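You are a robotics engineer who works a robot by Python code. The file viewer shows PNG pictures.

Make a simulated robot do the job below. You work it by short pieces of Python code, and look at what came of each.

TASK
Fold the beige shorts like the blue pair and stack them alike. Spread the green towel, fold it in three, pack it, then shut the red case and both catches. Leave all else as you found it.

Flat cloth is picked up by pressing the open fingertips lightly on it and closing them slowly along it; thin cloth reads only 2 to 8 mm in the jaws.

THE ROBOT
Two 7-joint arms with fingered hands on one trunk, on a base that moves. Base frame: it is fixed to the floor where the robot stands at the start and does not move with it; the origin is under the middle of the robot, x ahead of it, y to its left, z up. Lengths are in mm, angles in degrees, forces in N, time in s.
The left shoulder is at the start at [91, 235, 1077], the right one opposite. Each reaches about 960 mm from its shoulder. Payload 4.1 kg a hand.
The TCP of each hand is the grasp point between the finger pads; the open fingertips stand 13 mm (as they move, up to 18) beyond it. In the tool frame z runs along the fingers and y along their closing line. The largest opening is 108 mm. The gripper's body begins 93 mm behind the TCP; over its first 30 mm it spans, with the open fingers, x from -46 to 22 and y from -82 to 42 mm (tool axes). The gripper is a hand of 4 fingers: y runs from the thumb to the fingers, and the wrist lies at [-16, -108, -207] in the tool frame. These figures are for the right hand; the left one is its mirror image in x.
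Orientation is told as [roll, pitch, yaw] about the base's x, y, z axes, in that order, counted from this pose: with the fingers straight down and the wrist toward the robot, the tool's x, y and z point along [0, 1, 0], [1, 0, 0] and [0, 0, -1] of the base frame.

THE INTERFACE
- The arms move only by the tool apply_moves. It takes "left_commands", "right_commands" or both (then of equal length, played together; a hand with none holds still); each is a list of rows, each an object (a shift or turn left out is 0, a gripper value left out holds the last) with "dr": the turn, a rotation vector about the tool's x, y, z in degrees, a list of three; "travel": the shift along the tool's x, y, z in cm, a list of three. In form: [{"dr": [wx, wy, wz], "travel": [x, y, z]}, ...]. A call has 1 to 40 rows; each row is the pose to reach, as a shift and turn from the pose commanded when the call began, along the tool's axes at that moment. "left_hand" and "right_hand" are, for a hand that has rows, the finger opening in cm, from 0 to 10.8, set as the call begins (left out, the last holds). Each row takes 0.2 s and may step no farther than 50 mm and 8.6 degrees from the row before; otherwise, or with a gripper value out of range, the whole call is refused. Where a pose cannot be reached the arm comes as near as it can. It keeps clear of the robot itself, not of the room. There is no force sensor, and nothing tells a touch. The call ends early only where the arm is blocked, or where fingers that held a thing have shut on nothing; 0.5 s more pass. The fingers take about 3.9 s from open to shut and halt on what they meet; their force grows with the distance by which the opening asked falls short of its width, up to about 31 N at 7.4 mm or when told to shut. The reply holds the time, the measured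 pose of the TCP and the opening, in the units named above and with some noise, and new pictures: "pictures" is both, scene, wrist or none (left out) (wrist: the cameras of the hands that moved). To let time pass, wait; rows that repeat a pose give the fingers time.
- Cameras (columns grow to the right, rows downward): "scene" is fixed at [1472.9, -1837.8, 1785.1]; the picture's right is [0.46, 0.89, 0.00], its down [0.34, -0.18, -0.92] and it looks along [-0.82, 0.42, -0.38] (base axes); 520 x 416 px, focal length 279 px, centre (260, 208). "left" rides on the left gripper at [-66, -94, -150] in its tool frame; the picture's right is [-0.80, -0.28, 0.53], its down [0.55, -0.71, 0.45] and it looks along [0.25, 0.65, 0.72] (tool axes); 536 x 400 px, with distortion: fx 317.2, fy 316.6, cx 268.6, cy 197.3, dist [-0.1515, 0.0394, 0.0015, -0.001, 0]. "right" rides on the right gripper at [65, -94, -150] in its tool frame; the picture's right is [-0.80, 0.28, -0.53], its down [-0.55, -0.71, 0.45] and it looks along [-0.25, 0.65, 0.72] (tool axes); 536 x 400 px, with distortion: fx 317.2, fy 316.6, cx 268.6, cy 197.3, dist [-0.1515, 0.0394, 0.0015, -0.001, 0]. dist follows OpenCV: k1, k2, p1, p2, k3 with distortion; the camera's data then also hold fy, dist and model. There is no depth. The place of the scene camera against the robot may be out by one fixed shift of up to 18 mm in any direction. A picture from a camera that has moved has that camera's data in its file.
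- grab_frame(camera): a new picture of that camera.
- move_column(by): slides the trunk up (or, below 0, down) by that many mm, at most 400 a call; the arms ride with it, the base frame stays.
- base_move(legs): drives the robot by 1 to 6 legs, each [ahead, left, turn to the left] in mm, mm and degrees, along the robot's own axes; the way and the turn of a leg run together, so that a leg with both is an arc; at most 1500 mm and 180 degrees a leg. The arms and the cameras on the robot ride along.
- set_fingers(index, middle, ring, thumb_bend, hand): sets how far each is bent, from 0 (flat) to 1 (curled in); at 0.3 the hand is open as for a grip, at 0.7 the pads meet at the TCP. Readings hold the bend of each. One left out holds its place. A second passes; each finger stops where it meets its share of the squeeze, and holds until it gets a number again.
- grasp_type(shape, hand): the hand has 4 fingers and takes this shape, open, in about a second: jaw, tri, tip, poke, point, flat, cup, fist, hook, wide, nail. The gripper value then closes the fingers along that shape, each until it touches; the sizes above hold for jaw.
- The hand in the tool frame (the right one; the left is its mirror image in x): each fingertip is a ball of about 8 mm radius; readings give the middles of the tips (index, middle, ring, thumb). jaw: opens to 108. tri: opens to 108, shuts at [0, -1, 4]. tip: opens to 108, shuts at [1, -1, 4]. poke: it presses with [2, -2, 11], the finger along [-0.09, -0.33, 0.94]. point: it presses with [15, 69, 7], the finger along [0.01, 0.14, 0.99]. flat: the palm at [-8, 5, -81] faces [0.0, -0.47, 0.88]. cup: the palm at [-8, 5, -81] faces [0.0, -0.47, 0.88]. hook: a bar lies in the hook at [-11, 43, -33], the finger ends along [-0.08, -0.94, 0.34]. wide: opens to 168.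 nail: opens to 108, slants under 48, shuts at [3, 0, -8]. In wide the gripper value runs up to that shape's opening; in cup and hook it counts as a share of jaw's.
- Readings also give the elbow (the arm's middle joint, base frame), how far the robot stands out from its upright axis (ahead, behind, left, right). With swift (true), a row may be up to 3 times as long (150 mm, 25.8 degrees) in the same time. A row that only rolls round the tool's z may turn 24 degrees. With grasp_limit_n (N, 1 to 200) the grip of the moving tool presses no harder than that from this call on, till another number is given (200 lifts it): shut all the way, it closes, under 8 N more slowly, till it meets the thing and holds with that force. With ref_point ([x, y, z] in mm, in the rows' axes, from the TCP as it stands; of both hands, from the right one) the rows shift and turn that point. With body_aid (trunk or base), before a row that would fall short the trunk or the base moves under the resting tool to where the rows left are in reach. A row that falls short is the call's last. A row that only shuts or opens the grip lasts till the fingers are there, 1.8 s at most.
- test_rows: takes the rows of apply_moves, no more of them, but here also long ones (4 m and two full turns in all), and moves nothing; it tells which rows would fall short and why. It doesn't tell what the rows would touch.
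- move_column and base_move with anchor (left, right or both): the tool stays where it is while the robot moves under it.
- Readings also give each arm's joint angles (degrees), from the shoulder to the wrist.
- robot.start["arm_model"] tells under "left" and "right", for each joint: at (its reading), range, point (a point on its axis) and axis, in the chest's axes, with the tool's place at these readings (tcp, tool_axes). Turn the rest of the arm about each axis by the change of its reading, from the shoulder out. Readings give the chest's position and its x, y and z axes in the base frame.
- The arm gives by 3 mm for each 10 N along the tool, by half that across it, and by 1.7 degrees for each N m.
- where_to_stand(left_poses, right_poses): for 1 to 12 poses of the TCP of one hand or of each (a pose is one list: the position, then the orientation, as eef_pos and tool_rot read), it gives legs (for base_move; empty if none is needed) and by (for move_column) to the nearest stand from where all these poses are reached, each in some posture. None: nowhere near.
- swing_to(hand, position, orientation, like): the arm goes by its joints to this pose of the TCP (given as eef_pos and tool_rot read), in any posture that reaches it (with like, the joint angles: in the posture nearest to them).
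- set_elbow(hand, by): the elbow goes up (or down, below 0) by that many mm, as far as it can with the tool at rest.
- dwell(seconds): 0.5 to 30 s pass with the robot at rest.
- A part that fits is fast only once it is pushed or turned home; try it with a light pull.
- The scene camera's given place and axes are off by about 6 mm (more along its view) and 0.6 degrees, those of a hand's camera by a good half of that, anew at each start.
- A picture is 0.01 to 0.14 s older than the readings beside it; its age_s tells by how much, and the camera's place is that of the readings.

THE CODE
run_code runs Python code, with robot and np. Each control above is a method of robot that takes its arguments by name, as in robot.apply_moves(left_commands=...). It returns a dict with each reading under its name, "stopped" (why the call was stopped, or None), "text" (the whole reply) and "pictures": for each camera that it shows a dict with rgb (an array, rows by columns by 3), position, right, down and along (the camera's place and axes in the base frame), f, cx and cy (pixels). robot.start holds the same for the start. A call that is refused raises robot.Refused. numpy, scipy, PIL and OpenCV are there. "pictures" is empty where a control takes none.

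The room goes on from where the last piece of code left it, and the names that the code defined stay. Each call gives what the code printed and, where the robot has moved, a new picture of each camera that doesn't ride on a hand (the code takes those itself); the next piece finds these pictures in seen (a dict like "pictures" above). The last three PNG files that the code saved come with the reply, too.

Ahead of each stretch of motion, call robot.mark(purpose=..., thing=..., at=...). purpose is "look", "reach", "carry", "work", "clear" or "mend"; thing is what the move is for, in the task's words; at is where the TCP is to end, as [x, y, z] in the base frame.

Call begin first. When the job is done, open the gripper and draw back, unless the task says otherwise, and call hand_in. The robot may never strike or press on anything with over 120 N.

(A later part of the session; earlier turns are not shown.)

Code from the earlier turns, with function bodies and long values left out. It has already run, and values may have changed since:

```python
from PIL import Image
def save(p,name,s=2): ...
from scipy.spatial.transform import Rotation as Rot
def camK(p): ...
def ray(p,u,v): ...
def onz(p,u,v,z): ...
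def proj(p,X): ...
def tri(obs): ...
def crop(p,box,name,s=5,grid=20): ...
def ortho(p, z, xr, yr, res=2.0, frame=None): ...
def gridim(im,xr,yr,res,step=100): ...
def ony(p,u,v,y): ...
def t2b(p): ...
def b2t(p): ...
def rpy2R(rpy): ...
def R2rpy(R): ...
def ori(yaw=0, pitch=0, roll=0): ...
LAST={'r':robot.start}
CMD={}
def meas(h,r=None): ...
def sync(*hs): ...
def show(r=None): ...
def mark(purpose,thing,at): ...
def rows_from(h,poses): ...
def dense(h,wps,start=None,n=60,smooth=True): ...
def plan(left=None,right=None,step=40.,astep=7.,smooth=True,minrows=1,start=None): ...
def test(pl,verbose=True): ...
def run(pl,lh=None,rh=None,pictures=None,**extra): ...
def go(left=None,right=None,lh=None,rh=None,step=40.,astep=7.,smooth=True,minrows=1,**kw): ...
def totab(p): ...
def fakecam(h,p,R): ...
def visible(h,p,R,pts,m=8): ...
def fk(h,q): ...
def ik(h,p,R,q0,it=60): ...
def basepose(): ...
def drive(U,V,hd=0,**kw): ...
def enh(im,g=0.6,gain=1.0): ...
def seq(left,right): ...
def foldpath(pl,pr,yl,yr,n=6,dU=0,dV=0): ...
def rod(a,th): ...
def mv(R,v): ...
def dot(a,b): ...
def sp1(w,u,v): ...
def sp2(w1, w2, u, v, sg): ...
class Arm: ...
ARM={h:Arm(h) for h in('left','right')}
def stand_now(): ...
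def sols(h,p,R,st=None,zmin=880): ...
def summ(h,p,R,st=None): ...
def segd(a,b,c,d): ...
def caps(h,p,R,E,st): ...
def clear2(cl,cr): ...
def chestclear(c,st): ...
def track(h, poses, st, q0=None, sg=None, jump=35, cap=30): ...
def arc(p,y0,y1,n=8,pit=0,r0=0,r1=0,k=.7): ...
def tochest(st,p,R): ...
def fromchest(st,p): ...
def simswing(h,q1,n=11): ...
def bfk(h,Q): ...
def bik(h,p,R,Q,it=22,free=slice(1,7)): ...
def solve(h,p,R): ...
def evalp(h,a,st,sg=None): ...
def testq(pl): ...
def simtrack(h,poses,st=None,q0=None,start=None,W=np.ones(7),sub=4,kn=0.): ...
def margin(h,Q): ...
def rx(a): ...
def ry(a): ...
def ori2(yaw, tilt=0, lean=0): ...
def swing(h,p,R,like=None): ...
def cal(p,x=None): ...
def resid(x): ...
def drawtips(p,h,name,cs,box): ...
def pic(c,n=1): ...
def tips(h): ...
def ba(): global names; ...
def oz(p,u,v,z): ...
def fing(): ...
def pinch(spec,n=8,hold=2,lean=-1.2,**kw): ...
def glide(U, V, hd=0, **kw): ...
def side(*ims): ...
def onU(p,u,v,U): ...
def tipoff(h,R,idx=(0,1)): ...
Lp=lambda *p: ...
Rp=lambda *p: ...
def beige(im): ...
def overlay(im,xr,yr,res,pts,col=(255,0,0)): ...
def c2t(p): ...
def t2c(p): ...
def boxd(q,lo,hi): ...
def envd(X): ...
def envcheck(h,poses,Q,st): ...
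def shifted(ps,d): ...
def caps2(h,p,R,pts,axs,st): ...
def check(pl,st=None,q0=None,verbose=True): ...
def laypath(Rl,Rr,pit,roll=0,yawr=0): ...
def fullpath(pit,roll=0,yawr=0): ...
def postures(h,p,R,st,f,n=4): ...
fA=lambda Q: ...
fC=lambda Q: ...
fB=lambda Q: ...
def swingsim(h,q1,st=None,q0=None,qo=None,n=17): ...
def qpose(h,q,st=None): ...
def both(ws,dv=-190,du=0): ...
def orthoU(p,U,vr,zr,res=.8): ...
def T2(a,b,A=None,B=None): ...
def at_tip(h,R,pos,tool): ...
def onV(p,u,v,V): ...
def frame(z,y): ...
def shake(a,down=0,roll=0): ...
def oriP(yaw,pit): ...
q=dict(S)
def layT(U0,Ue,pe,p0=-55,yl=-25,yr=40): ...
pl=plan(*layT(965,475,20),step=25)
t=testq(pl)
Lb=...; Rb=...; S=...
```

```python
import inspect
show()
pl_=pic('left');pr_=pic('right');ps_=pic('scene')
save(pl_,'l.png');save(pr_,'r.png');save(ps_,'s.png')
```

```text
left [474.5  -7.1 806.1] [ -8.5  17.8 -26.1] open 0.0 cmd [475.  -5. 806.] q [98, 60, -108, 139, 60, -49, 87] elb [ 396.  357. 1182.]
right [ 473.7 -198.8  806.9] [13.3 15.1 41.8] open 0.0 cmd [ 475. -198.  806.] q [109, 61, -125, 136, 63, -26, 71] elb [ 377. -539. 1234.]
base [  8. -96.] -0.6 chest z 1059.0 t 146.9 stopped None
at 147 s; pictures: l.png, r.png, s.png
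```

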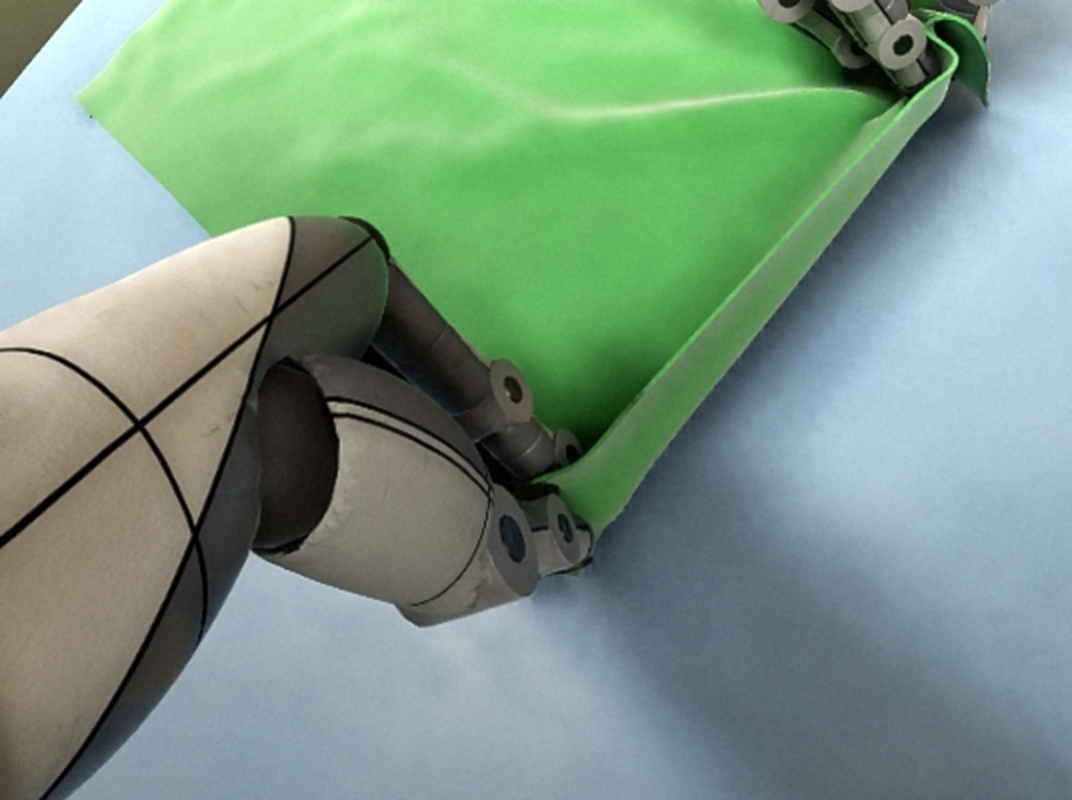

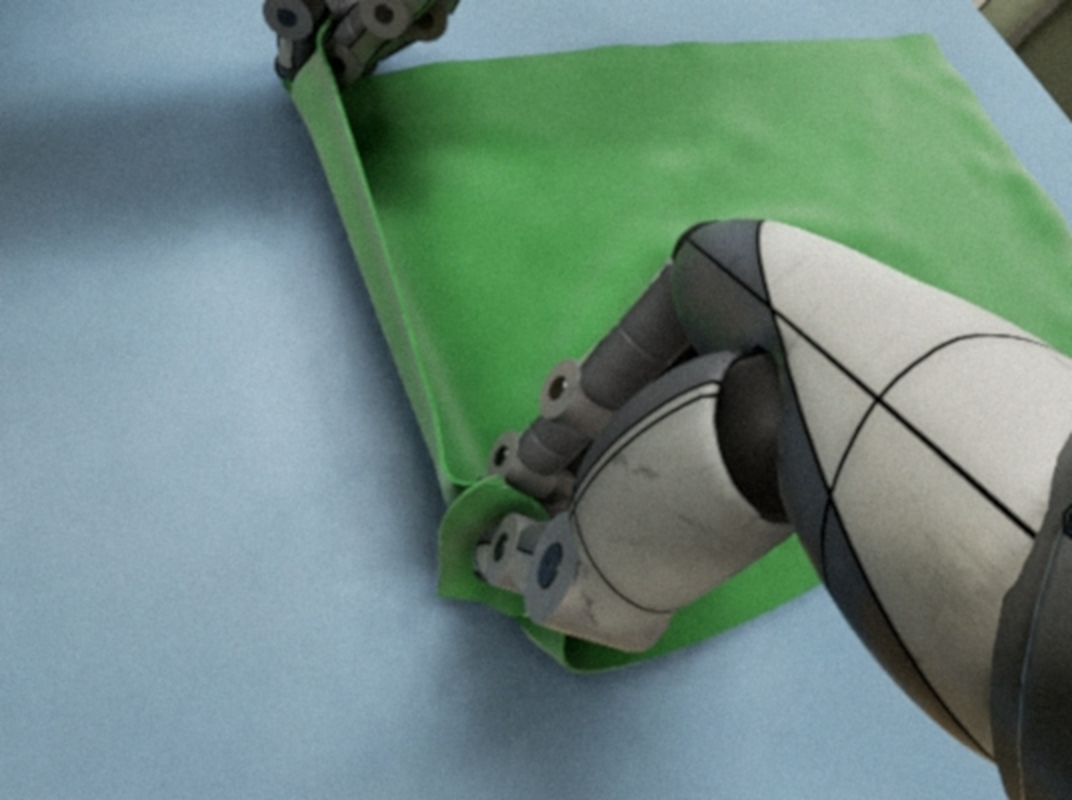

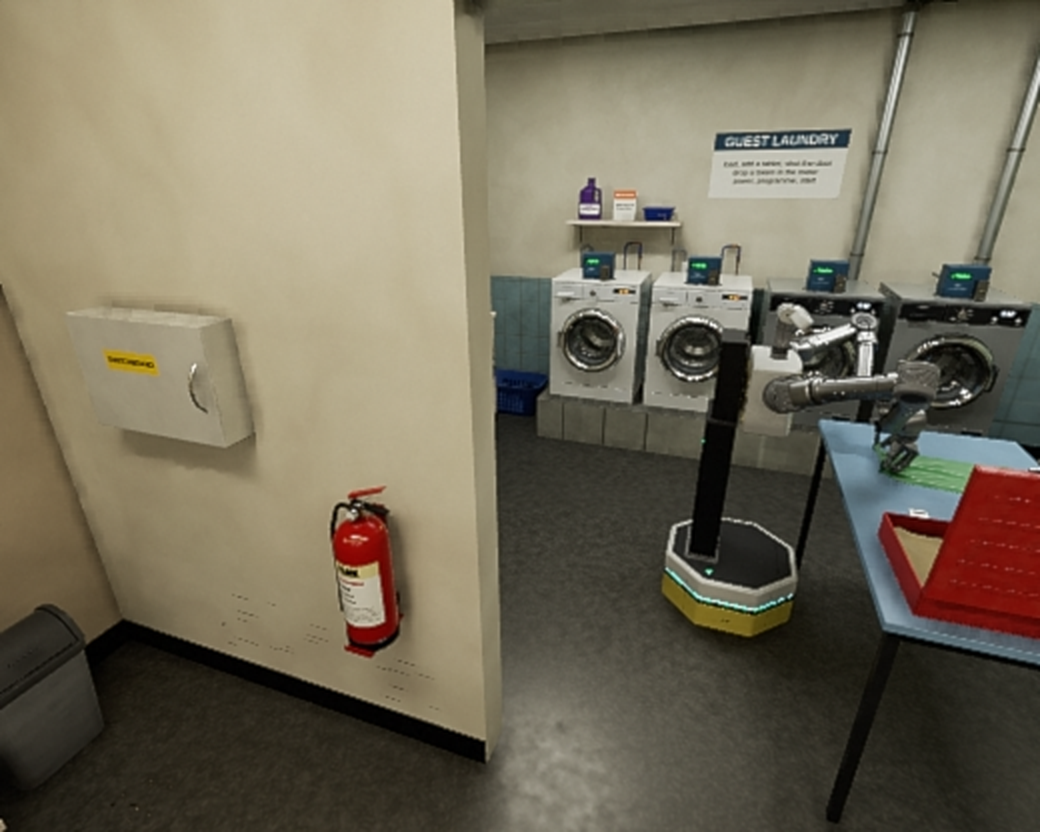

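```python
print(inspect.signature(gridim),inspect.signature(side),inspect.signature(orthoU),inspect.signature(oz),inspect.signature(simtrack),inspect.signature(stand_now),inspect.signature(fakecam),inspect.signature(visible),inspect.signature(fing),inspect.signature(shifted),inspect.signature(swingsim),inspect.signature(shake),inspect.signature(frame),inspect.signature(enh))
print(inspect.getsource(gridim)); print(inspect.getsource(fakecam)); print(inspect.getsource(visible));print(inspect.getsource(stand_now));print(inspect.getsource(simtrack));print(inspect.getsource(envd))
pl_=pic('left',3);pr_=pic('right',3)
xr=(350,1050);yr=(-400,150)
a=ortho(pl_,783,xr,yr,1.);b=ortho(pr_,783,xr,yr,1.)
print(tips('left').round(),tips('right').round())
Image.fromarray(np.hstack([a,b])).save('o.png')
```

```text
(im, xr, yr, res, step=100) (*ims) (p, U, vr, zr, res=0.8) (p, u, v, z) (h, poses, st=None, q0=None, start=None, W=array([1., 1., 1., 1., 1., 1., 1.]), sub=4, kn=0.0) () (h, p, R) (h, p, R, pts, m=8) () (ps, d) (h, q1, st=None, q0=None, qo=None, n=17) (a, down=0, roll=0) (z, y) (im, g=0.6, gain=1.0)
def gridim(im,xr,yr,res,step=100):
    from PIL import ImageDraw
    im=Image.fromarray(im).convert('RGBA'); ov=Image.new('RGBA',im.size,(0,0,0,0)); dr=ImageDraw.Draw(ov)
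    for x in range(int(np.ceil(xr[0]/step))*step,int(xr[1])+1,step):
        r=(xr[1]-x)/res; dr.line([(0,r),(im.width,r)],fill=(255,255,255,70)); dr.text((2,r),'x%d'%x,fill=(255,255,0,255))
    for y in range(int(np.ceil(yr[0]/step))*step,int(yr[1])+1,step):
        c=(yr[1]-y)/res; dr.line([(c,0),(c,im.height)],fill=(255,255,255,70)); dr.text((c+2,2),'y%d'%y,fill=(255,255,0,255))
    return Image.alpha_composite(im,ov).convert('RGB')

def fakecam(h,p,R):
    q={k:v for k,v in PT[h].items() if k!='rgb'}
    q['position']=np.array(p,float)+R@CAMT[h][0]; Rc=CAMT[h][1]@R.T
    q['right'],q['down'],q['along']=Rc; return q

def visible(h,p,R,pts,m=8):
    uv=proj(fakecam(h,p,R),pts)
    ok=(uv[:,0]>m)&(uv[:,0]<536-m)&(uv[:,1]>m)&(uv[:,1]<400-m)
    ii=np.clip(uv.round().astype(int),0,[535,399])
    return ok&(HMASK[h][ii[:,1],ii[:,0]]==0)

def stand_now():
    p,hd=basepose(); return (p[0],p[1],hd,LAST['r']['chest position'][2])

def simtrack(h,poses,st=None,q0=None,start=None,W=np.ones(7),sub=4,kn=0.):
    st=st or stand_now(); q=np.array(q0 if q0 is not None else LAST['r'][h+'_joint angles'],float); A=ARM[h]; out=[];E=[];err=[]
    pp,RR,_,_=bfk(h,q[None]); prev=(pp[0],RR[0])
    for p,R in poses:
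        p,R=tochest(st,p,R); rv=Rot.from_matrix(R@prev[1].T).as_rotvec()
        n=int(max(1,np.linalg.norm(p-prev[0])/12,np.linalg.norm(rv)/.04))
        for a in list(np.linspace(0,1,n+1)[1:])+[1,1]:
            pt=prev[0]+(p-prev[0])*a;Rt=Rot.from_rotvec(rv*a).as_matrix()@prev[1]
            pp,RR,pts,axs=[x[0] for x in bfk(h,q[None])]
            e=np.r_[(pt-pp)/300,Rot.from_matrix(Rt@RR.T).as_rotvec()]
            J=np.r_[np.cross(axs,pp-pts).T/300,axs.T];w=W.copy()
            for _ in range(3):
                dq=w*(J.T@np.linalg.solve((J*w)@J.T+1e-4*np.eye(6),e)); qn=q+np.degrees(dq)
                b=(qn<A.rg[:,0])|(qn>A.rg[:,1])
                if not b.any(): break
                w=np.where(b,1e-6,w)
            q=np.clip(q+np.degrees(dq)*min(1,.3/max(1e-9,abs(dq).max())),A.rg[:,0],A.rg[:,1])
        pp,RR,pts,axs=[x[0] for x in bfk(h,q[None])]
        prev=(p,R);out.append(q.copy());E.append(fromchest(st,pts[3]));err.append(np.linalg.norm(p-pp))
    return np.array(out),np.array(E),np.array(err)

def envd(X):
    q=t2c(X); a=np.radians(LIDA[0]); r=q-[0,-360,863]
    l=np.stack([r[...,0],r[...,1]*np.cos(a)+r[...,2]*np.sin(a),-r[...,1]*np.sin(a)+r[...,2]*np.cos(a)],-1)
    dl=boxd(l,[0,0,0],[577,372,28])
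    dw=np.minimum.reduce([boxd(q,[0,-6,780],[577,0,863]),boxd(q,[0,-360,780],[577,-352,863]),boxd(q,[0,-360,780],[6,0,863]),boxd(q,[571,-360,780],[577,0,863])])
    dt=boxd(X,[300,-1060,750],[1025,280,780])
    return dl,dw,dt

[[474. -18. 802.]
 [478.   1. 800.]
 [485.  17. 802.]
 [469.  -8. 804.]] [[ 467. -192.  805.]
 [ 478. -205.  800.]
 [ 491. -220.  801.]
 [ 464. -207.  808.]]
at 147 s; pictures: o.png
```

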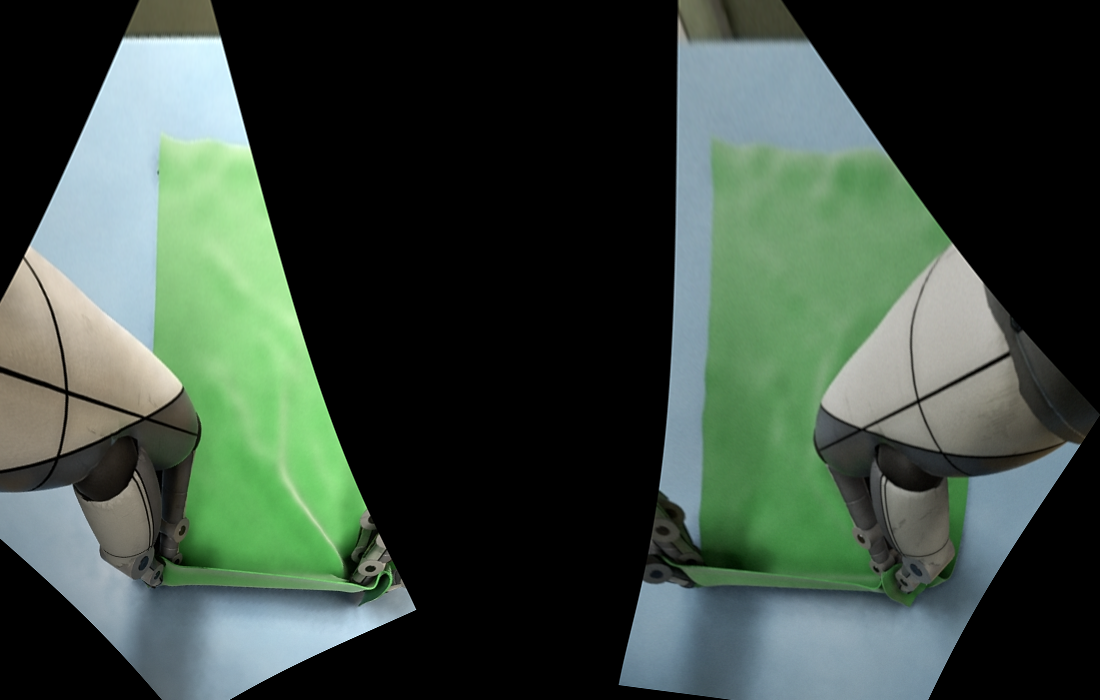

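```python
print(ARM['left'].rg.round().tolist())
fing()
def relpath(h,yaw,t0,t1,w,dirn,dist,zt=794.5,n1=6,n2=5):
    p0,R0_=CMD[h]; tip0=p0+R0_@np.array([0,8,4.]); out=[]
    sx=1 if h=='right' else -1
    d=np.array([np.cos(np.radians(dirn)),np.sin(np.radians(dirn)),0])
    N=n1+n2
    for i in range(1,N+1):
        a=i/N; R_=ry(t0+(t1-t0)*a)@ori(yaw)
        wi=min(w,max(0,(i*0.2-0.1)*28+0))
        y=8+wi/2
        T=np.array([[9*sx,y,4],[-10*sx,y,4],[-28*sx,y,0]])@R_.T
        s=dist*(0.25*min(1,i/n1)**2+0.75*max(0,(i-n1)/n2))
        tip=tip0+d*s
        p=tip-R_@np.array([0,y,4.])
        z=800+(zt-800)*min(1,i/n1)
        p[2]=z-T[:,2].min()
        out.append((p,R_))
    return out
for t1 in (30,35,40):
    pl={'left':relpath('left',-25,20,t1,36,172,55),'right':relpath('right',40,20,t1,36,212,62)}
    print(t1,pl['left'][-1][0].round(),pl['right'][-1][0].round());check(pl);print(testq(pl)[:200])
```

```text
[[-66.0, 170.0], [-23.0, 147.0], [-147.0, 147.0], [2.0, 144.0], [-164.0, 164.0], [-115.0, 115.0], [-172.0, 172.0]]
left [0.68, 0.71, 0.72, 0.7] [[-9.5, 5.4, 4.3], [9.7, 1.7, 4.9], [27.2, 0.2, -0.2], [-2.7, -3.5, 3.3]] z [801.7 799.6 802.4 804.4]
right [0.71, 0.71, 0.72, 0.63] [[9.0, -0.2, 4.4], [-8.5, 0.6, 4.9], [-28.2, -0.2, -0.2], [0.1, -12.9, 2.3]] z [804.8 800.3 800.9 808.1]
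30 [408.  10. 812.] [ 412. -242.  813.]
left n11 err 0 margin 0(j4 r9) qend [123, 54, -141, 144, 61, -22, 97] elb [380, 287, 1299] chest 182 lid 957(r0 cam) wall 602(r0 cam) table 86(r5 palm)
right n11 err 0 margin 3(j4 r10) qend [117, 64, -133, 141, 86, -22, 53] elb [349, -548, 1269] chest 204 lid 454(r10 upper) wall 305(r10 fore) table 85(r10 palm)
arms 126 cam-cam r0
every row is in reach
35 [409.  10. 815.] [ 413. -242.  816.]
left n11 err 0 margin 2(j4 r10) qend [102, 63, -109, 142, 84, -45, 76] elb [385, 364, 1204] chest 192 lid 957(r0 cam) wall 602(r0 cam) table 84(r10 palm)
right n11 err 0 margin 7(j4 r10) qend [116, 63, -128, 137, 106, -26, 38] elb [355, -544, 1265] chest 224 lid 458(r10 upper) wall 307(r0 fore) table 83(r10 palm)
arms 126 cam-cam r0
every row is in reach
40 [411.  10. 817.] [ 414. -242.  819.]
left n11 err 0 margin 6(j4 r0) qend [102, 62, -108, 138, 95, -45, 68] elb [389, 356, 1207] chest 209 lid 957(r0 cam) wall 602(r0 cam) table 82(r10 palm)
right n11 err 0 margin 9(j4 r0) qend [112, 63, -122, 133, 118, -33, 30] elb [361, -548, 1249] chest 230 lid 451(r10 upper) wall 307(r10 palm) table 80(r10 palm)
arms 126 cam-cam r0
every row is in reach
at 147 s; pictures: scene
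```

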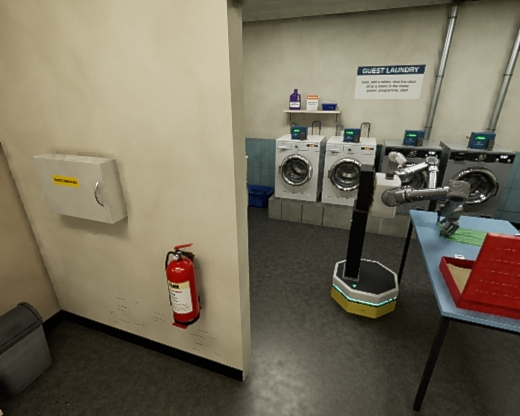

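```python
pl={'left':relpath('left',-25,20,39,36,172,52),'right':relpath('right',40,20,39,36,212,60)}
for h in pl:
    p,R_=pl[h][-1]; pl[h]+= [(p+[0,0,18],R_),(p+[8,0,45],R_)]
check(pl)
mark('clear','green towel',pl['right'][-1][0])
r=run(pl,lh=3.6,rh=3.6);show();fing()
pl_=pic('left',2);pr_=pic('right',2)
save(pl_,'l.png');save(pr_,'r.png')
xr=(350,1050);yr=(-400,150)
a=ortho(pl_,783,xr,yr,1.);b=ortho(pr_,783,xr,yr,1.)
Image.fromarray(np.hstack([np.array(gridim(a,xr,yr,1.)),np.array(gridim(b,xr,yr,1.))])).save('o.png')
```

```text
left n13 err 0 margin 6(j4 r11) qend [107, 64, -105, 137, 104, -49, 64] elb [374, 359, 1233] chest 208 lid 957(r0 cam) wall 602(r0 cam) table 82(r10 palm)
right n13 err 0 margin 9(j4 r0) qend [116, 66, -118, 132, 124, -38, 28] elb [342, -557, 1267] chest 230 lid 445(r12 upper) wall 309(r0 fore) table 81(r10 palm)
arms 126 cam-cam r0
left [421.7   8.8 861.6] [-19.1  34.7 -31.1] open 35.5 cmd [421.2   9.8 861.8] q [107, 64, -104, 137, 103, -49, 65] elb [ 372.  360. 1233.]
right [ 423.4 -242.1  862.3] [27.4 29.  47.3] open 36.2 cmd [ 423.5 -241.4  863.4] q [113, 68, -115, 133, 121, -40, 30] elb [ 339. -566. 1258.]
base [  8. -96.] -0.6 chest z 1058.7 t 150.8 stopped None
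left [0.56, 0.57, 0.57, 0.57] [[-8.1, 26.5, 3.3], [8.9, 26.2, 4.2], [26.6, 26.2, 0.2], [2.3, -26.4, 2.8]] z [846.1 841.  839.4 873.8]
right [0.57, 0.57, 0.56, 0.57] [[8.8, 26.0, 4.2], [-9.9, 26.1, 3.3], [-28.4, 25.2, 0.6], [-1.7, -26.1, 2.6]] z [850.  843.1 838.2 872.3]
at 151 s; pictures: scene, l.png, r.png, o.png
```

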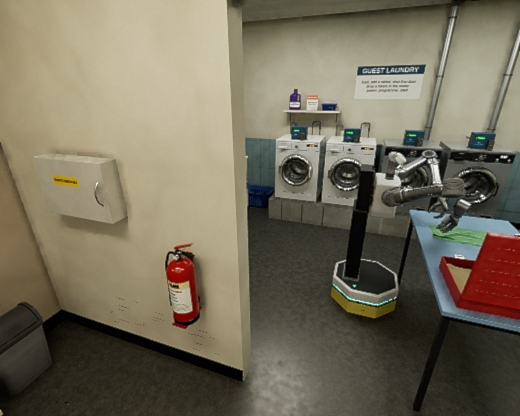

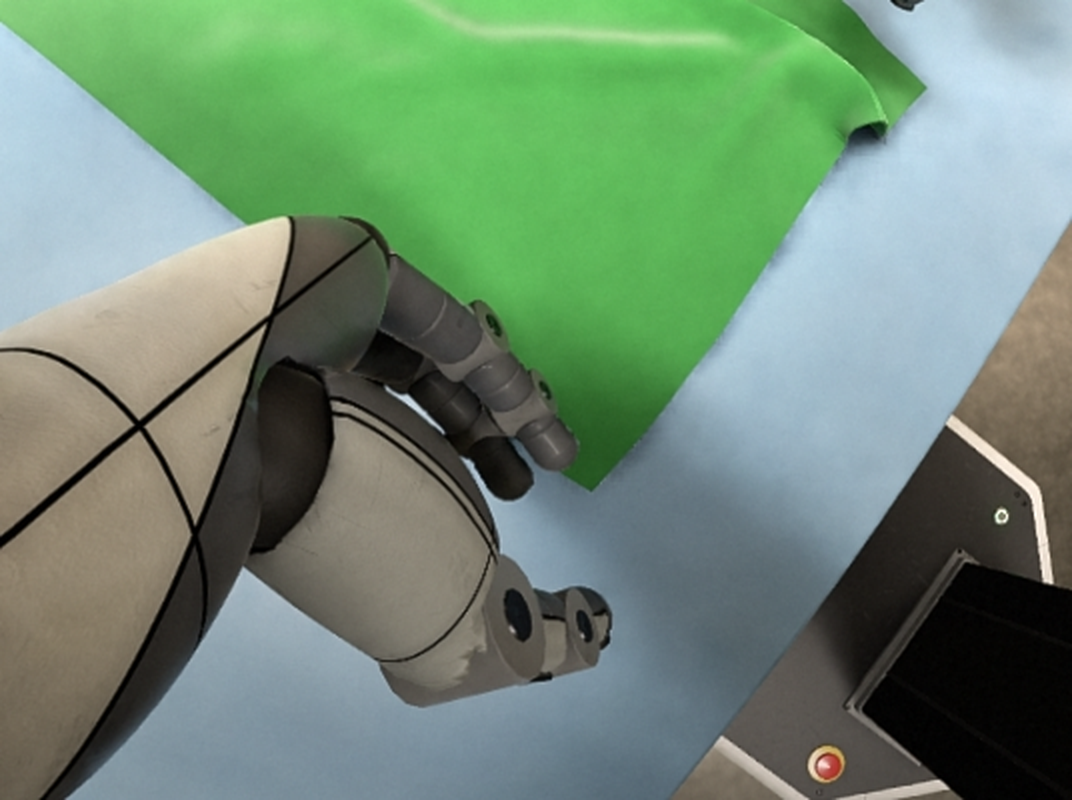

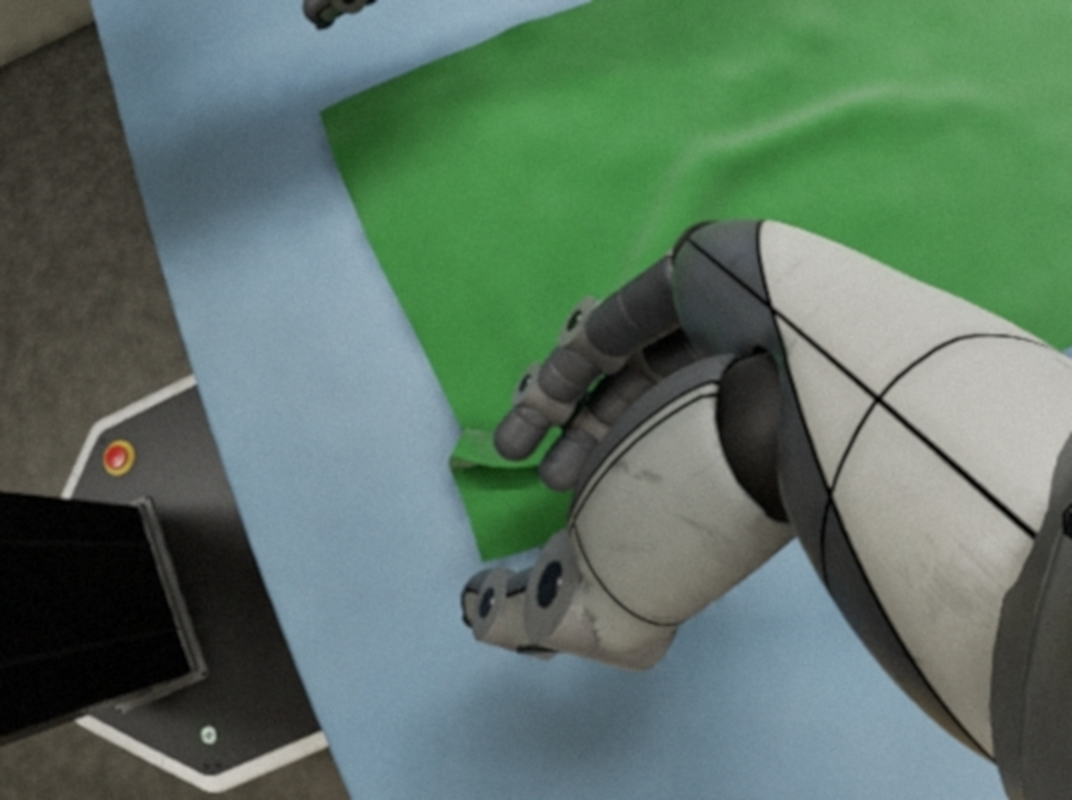

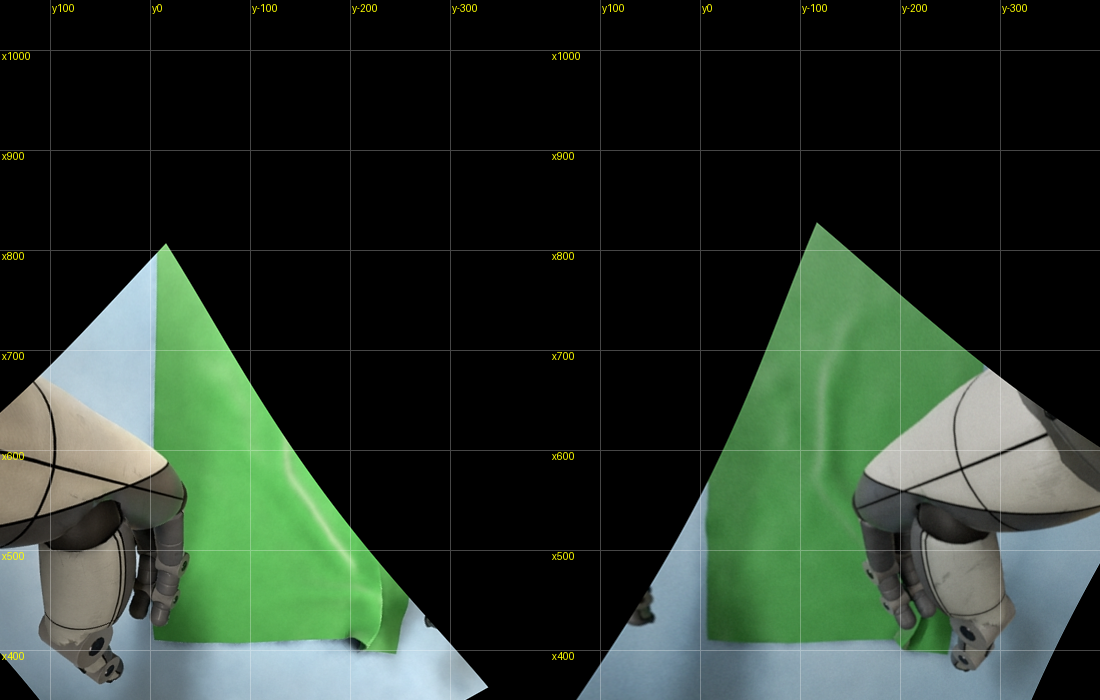

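```python
print('corner',tri([(pl_,463,45),(pr_,242,280)]),oz(pl_,926,90,782),oz(pr_,484,560,782))
print('lcorner',tri([(pl_,296.5,245.5),(pr_,160.5,56)]),oz(pl_,593,491,782),oz(pr_,321,112,782))
print('pleat top',tri([(pl_,440,61),(pr_,225.5,231)]))
print('pleat bases',oz(pl_,848,138,782),oz(pl_,886,135,782),oz(pr_,463,428,782),oz(pr_,459,488,782))
print('right edge',oz(pl_,850,5,782),oz(pr_,1068,347,782))
Rr=CMD['right'][1];T=np.array(LAST['r']['right_fingertips'])
print((T-T[2])@Rr.T)
pA=np.array([438,-243,788.6])-Rr@T[2]
print(pA)
def hov(h,U,z,tilt=4,lean=0,yaw=0,V=None):
    sg=1 if h=='left' else -1
    return (np.array([U,V if V is not None else VH[h],z],float),ori2(yaw*-sg,tilt*sg,lean))
VH={'left':-45,'right':-246}
print(hov('left',563,840)[1][:,2],hov('right',563,840)[1][:,2])
```

```text
corner (array([ 395.96305803, -247.07524979,  779.47461043]), [0.5693643612450262, 0.5693643612450897]) [ 396.  -244.9  782. ] [ 396.7 -246.9  782. ]
lcorner (array([410.3844291 ,  -4.45243758, 778.60459171]), [0.8606400364105955, 0.8606400364105986]) [410.1  -4.5 782. ] [411.3  -7.2 782. ]
pleat top (array([ 404.11768678, -206.0254221 ,  794.0101892 ]), [1.6510040917799866, 1.6510040917800675])
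pleat bases [ 412.5 -198.6  782. ] [ 399.3 -211.7  782. ] [ 411.8 -192.3  782. ] [ 399.7 -215.1  782. ]
right edge [ 448.3 -259.9  782. ] [ 685.1 -283.   782. ]
[[-20.3721711   29.01108337  11.86472444]
 [-10.40485575  14.75033105   4.95143523]
 [  0.           0.           0.        ]
 [-45.13669742 -12.52161775  33.97745775]]
[ 409.18838776 -237.44258558  812.7032393 ]
[ 0.          0.06975647 -0.99756405] [ 0.         -0.06975647 -0.99756405]
at 151 s; pictures: none, as the robot has not moved
```

```python
def hov(h,U,z,tilt=4,lean=0,yaw=0,V=None):
    sg=1 if h=='left' else -1
    return (np.array([U,V if V is not None else VH[h],z],float),ori2(yaw*-sg,-tilt*sg,lean))
pA=np.array([436,-243,788.4])-Rr@T[2]
d=np.array([-1,-34,0.])
ps=[(pA+[4,-2,26],Rr),(pA+[0,0,8],Rr),(pA,Rr),(pA+d*.25,Rr),(pA+d*.5,Rr),(pA+d*.75,Rr),(pA+d,Rr),(pA+d+[0,-1,14],Rr),(pA+d+[12,4,42],Rr)]
pl={'right':ps};check(pl)
mark('work','green towel',pA+d)
r=run(pl);show()
pl_=pic('left',2);pr_=pic('right',2)
save(pl_,'l.png');save(pr_,'r.png')
xr=(350,850);yr=(-400,150)
a=ortho(pl_,782,xr,yr,1.);b=ortho(pr_,782,xr,yr,1.)
Image.fromarray(np.hstack([np.array(gridim(a,xr,yr,1.)),np.array(gridim(b,xr,yr,1.))])).save('o.png')
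```

```text
right n9 err 0 margin 8(j4 r1) qend [112, 71, -117, 133, 121, -41, 27] elb [327, -583, 1251] chest 233 lid 416(r7 upper) wall 280(r6 palm) table 75(r2 palm)
arms 178 cam-cam r0
left [421.7   8.9 861.4] [-19.1  34.7 -31.1] open 35.5 cmd [421.2   9.8 861.8] q [107, 64, -104, 137, 104, -49, 65] elb [ 372.  360. 1232.]
right [ 417.9 -268.7  853.9] [27.4 28.9 47.2] open 36.2 cmd [ 418.2 -267.4  854.5] q [114, 71, -118, 134, 121, -40, 27] elb [ 324. -582. 1256.]
base [  8. -96.] -0.6 chest z 1058.3 t 153.0 stopped None
at 153 s; pictures: scene, l.png, r.png, o.png
```

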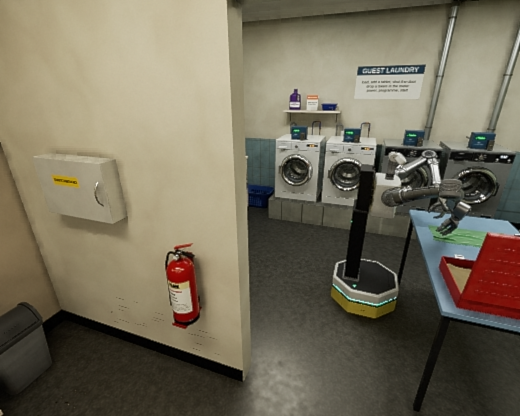

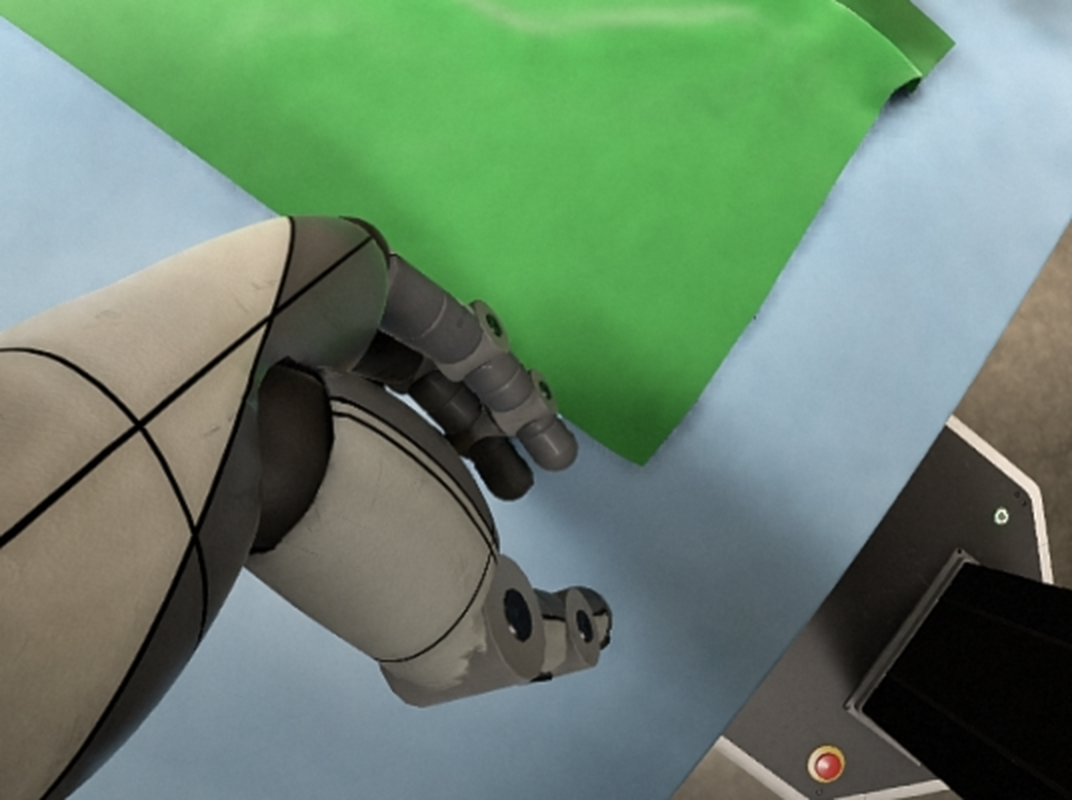

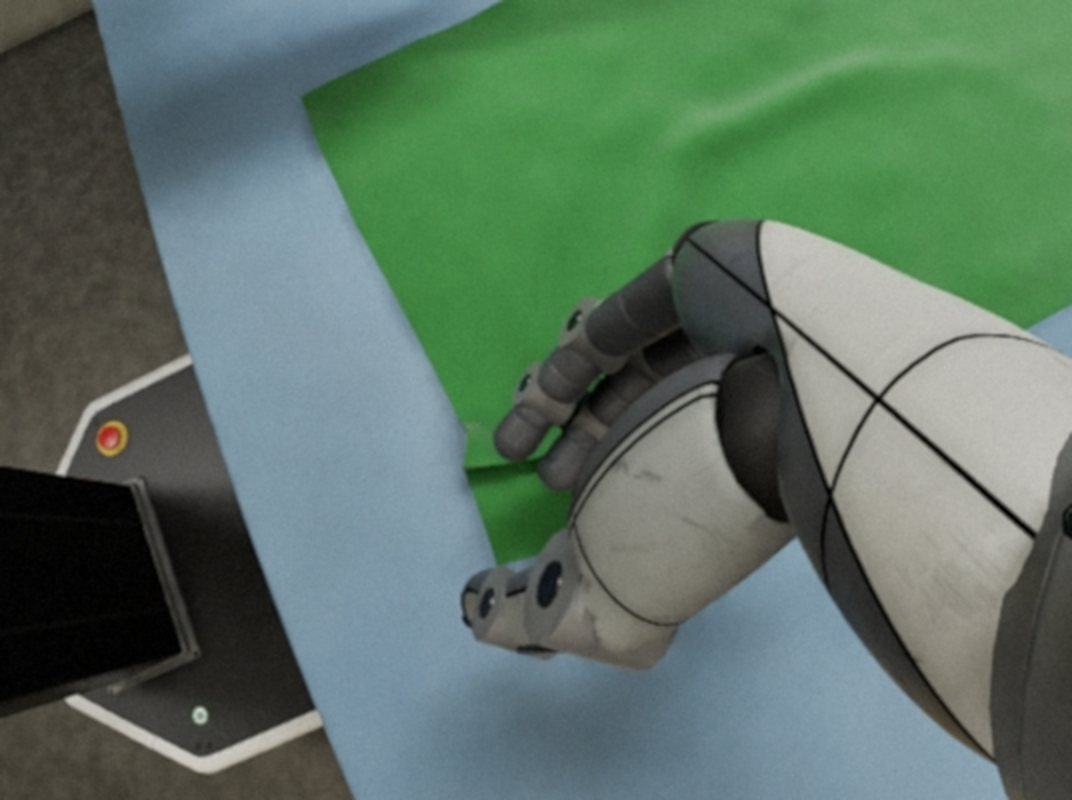

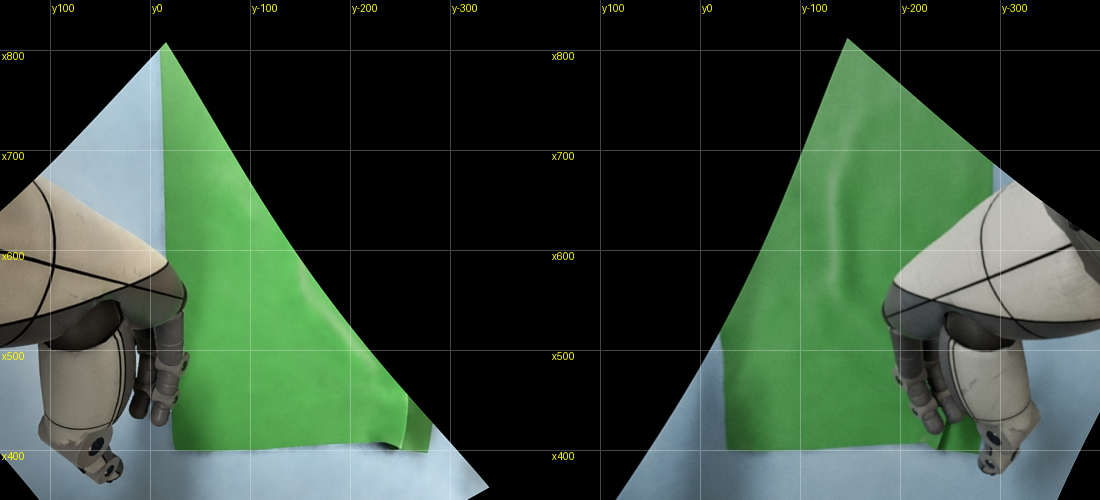

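```python
VH={'left':-57,'right':-256}
UH={'left':555,'right':562}
app={h:[hov(h,UH[h]-25,865),hov(h,UH[h],822)] for h in VH}
pl=plan(app['left'],app['right'],step=35,astep=7)
q=check(pl);print(testq(pl)[:200]);plA=pl
for tl in (4,12,20):
  for pit in (0,-15):
    W={h:[hov(h,UH[h],790),hov(h,UH[h]+25,790)]+[(hov(h,U,z)[0],ry(pit*k)@hov(h,U,z,4+(tl-4)*k)[1]) for U,z,k in[(600,900,.4),(600,1135,1),(650,1090,1),(770,945,.6),(690,900,.3),(600,805,0)]] for h in VH}
    st_={h:pl[h][-1] for h in pl}
    p2=plan(W['left'],W['right'],step=35,start=st_)
    print(tl,pit);check(p2,q0=q)
```

```text
left n10 err 0 margin 3(j4 r4) qend [101, 48, -111, 134, 42, -68, 125] elb [442, 278, 1182] chest 183 lid 868(r9 cam) wall 513(r9 cam) table 103(r9 palm)
right n10 err 0 margin 1(j4 r6) qend [104, 64, -124, 137, 33, -55, 120] elb [371, -562, 1211] chest 202 lid 420(r5 upper) wall 269(r9 fore) table 103(r9 palm)
arms 31 cam-cam r9
every row is in reach
4 0
left n26 err 0 margin 12(j4 r0) qend [99, 46, -111, 126, 42, -63, 121] elb [448, 274, 1168] chest 211 lid 864(r0 cam) wall 507(r0 cam) table 71(r0 palm)
right n26 err 0 margin 10(j4 r0) qend [102, 61, -124, 129, 33, -51, 118] elb [385, -550, 1199] chest 227 lid 430(r0 upper) wall 248(r0 fore) table 71(r0 palm)
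arms 30 cam-cam r6
4 -15
left n26 err 0 margin 12(j4 r6) qend [98, 46, -111, 126, 42, -64, 120] elb [448, 276, 1165] chest 202 lid 864(r1 cam) wall 507(r0 cam) table 71(r0 palm)
right n26 err 0 margin 8(j4 r6) qend [101, 61, -123, 129, 34, -51, 117] elb [385, -553, 1195] chest 208 lid 430(r0 upper) wall 248(r0 fore) table 71(r0 palm)
arms 30 cam-cam r12
12 0
left n26 err 0 margin 12(j4 r0) qend [99, 46, -112, 126, 42, -63, 121] elb [448, 274, 1169] chest 211 lid 864(r0 cam) wall 507(r0 cam) table 71(r0 palm)
right n26 err 0 margin 10(j4 r0) qend [103, 61, -124, 129, 33, -51, 118] elb [385, -549, 1201] chest 227 lid 430(r0 upper) wall 248(r0 fore) table 71(r0 palm)
arms 30 cam-cam r25
12 -15
left n26 err 0 margin 11(j4 r6) qend [98, 46, -111, 126, 42, -64, 121] elb [448, 275, 1166] chest 203 lid 864(r0 cam) wall 507(r0 cam) table 71(r0 palm)
right n26 err 0 margin 8(j4 r6) qend [102, 61, -123, 129, 34, -51, 117] elb [385, -552, 1196] chest 216 lid 426(r4 upper) wall 248(r0 fore) table 71(r0 palm)
arms 30 cam-cam r25
20 0
left n26 err 0 margin 12(j4 r0) qend [99, 46, -112, 126, 42, -63, 121] elb [448, 273, 1170] chest 211 lid 864(r0 cam) wall 507(r0 cam) table 71(r0 palm)
right n26 err 0 margin 10(j4 r0) qend [103, 61, -125, 129, 33, -50, 119] elb [386, -549, 1202] chest 228 lid 429(r4 upper) wall 248(r0 fore) table 71(r0 palm)
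arms 30 cam-cam r25
20 -15
left n26 err 0 margin 11(j4 r6) qend [99, 46, -111, 126, 42, -63, 121] elb [448, 274, 1168] chest 206 lid 864(r0 cam) wall 507(r0 cam) table 71(r0 palm)
right n26 err 0 margin 8(j4 r6) qend [102, 61, -124, 129, 34, -51, 118] elb [385, -551, 1198] chest 224 lid 413(r5 upper) wall 248(r0 fore) table 71(r0 palm)
arms 30 cam-cam r25
at 153 s; pictures: scene
```

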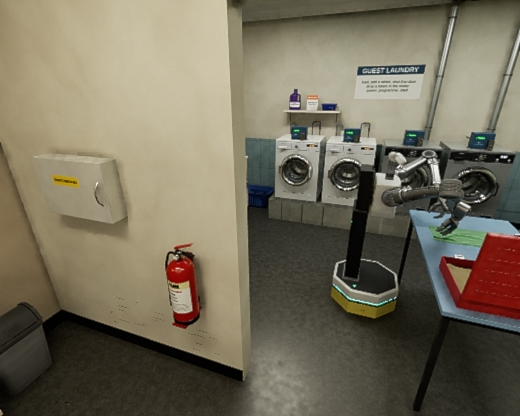

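```python
def mid(h,a,p):
    Ra=Rot.from_matrix(CMD[h][1]);Rb_=Rot.from_matrix(hov(h,0,0)[1])
    return (np.array(p,float),(Rot.from_rotvec((Rb_*Ra.inv()).as_rotvec()*a)*Ra).as_matrix())
app={'left':[mid('left',.55,[520,-35,862]),hov('left',UH['left'],822)],'right':[mid('right',.55,[530,-260,858]),hov('right',UH['right'],822)]}
pl=plan(app['left'],app['right'],step=35,astep=7)
check(pl)
mark('reach','green towel',[UH['right'],VH['right'],790])
r=run(pl,lh=5.4,rh=5.4);show();fing()
pl_=pic('left',3);pr_=pic('right',3)
save(pl_,'l.png');save(pr_,'r.png')
xr=(400,1000);yr=(-400,150)
a=ortho(pl_,782,xr,yr,1.);b=ortho(pr_,782,xr,yr,1.)
Image.fromarray(np.hstack([np.array(gridim(a,xr,yr,1.)),np.array(gridim(b,xr,yr,1.))])).save('o.png')
```

```text
left n8 err 0 margin 8(j4 r0) qend [100, 48, -110, 134, 42, -69, 125] elb [443, 280, 1180] chest 216 lid 868(r7 cam) wall 513(r7 cam) table 103(r7 palm)
right n8 err 0 margin 7(j4 r7) qend [104, 64, -124, 137, 33, -55, 120] elb [370, -562, 1210] chest 236 lid 429(r0 upper) wall 269(r7 fore) table 103(r7 palm)
arms 31 cam-cam r7
left [555.6 -58.1 822.1] [-4.1  0.  -0. ] open 51.9 cmd [555. -57. 822.] q [100, 47, -110, 134, 42, -69, 125] elb [ 440.  279. 1182.]
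right [ 561.9 -257.5  820.8] [ 3.8  0.1 -0.2] open 52.5 cmd [ 562. -256.  822.] q [99, 66, -118, 137, 34, -59, 116] elb [ 367. -575. 1191.]
base [  8. -96.] -0.6 chest z 1059.0 t 155.0 stopped None
left [0.5, 0.5, 0.5, 0.51] [[-8.4, 34.2, 3.9], [9.4, 34.3, 3.5], [28.1, 34.3, 0.4], [3.4, -34.8, 2.6]] z [818.8 817.9 819.7 819.3]
right [0.51, 0.5, 0.5, 0.51] [[9.1, 34.1, 4.2], [-9.9, 35.3, 4.7], [-28.1, 35.5, 1.3], [-2.6, -35.1, 2.8]] z [817.2 815.4 817.6 817.9]
at 155 s; pictures: scene, l.png, r.png, o.png
```

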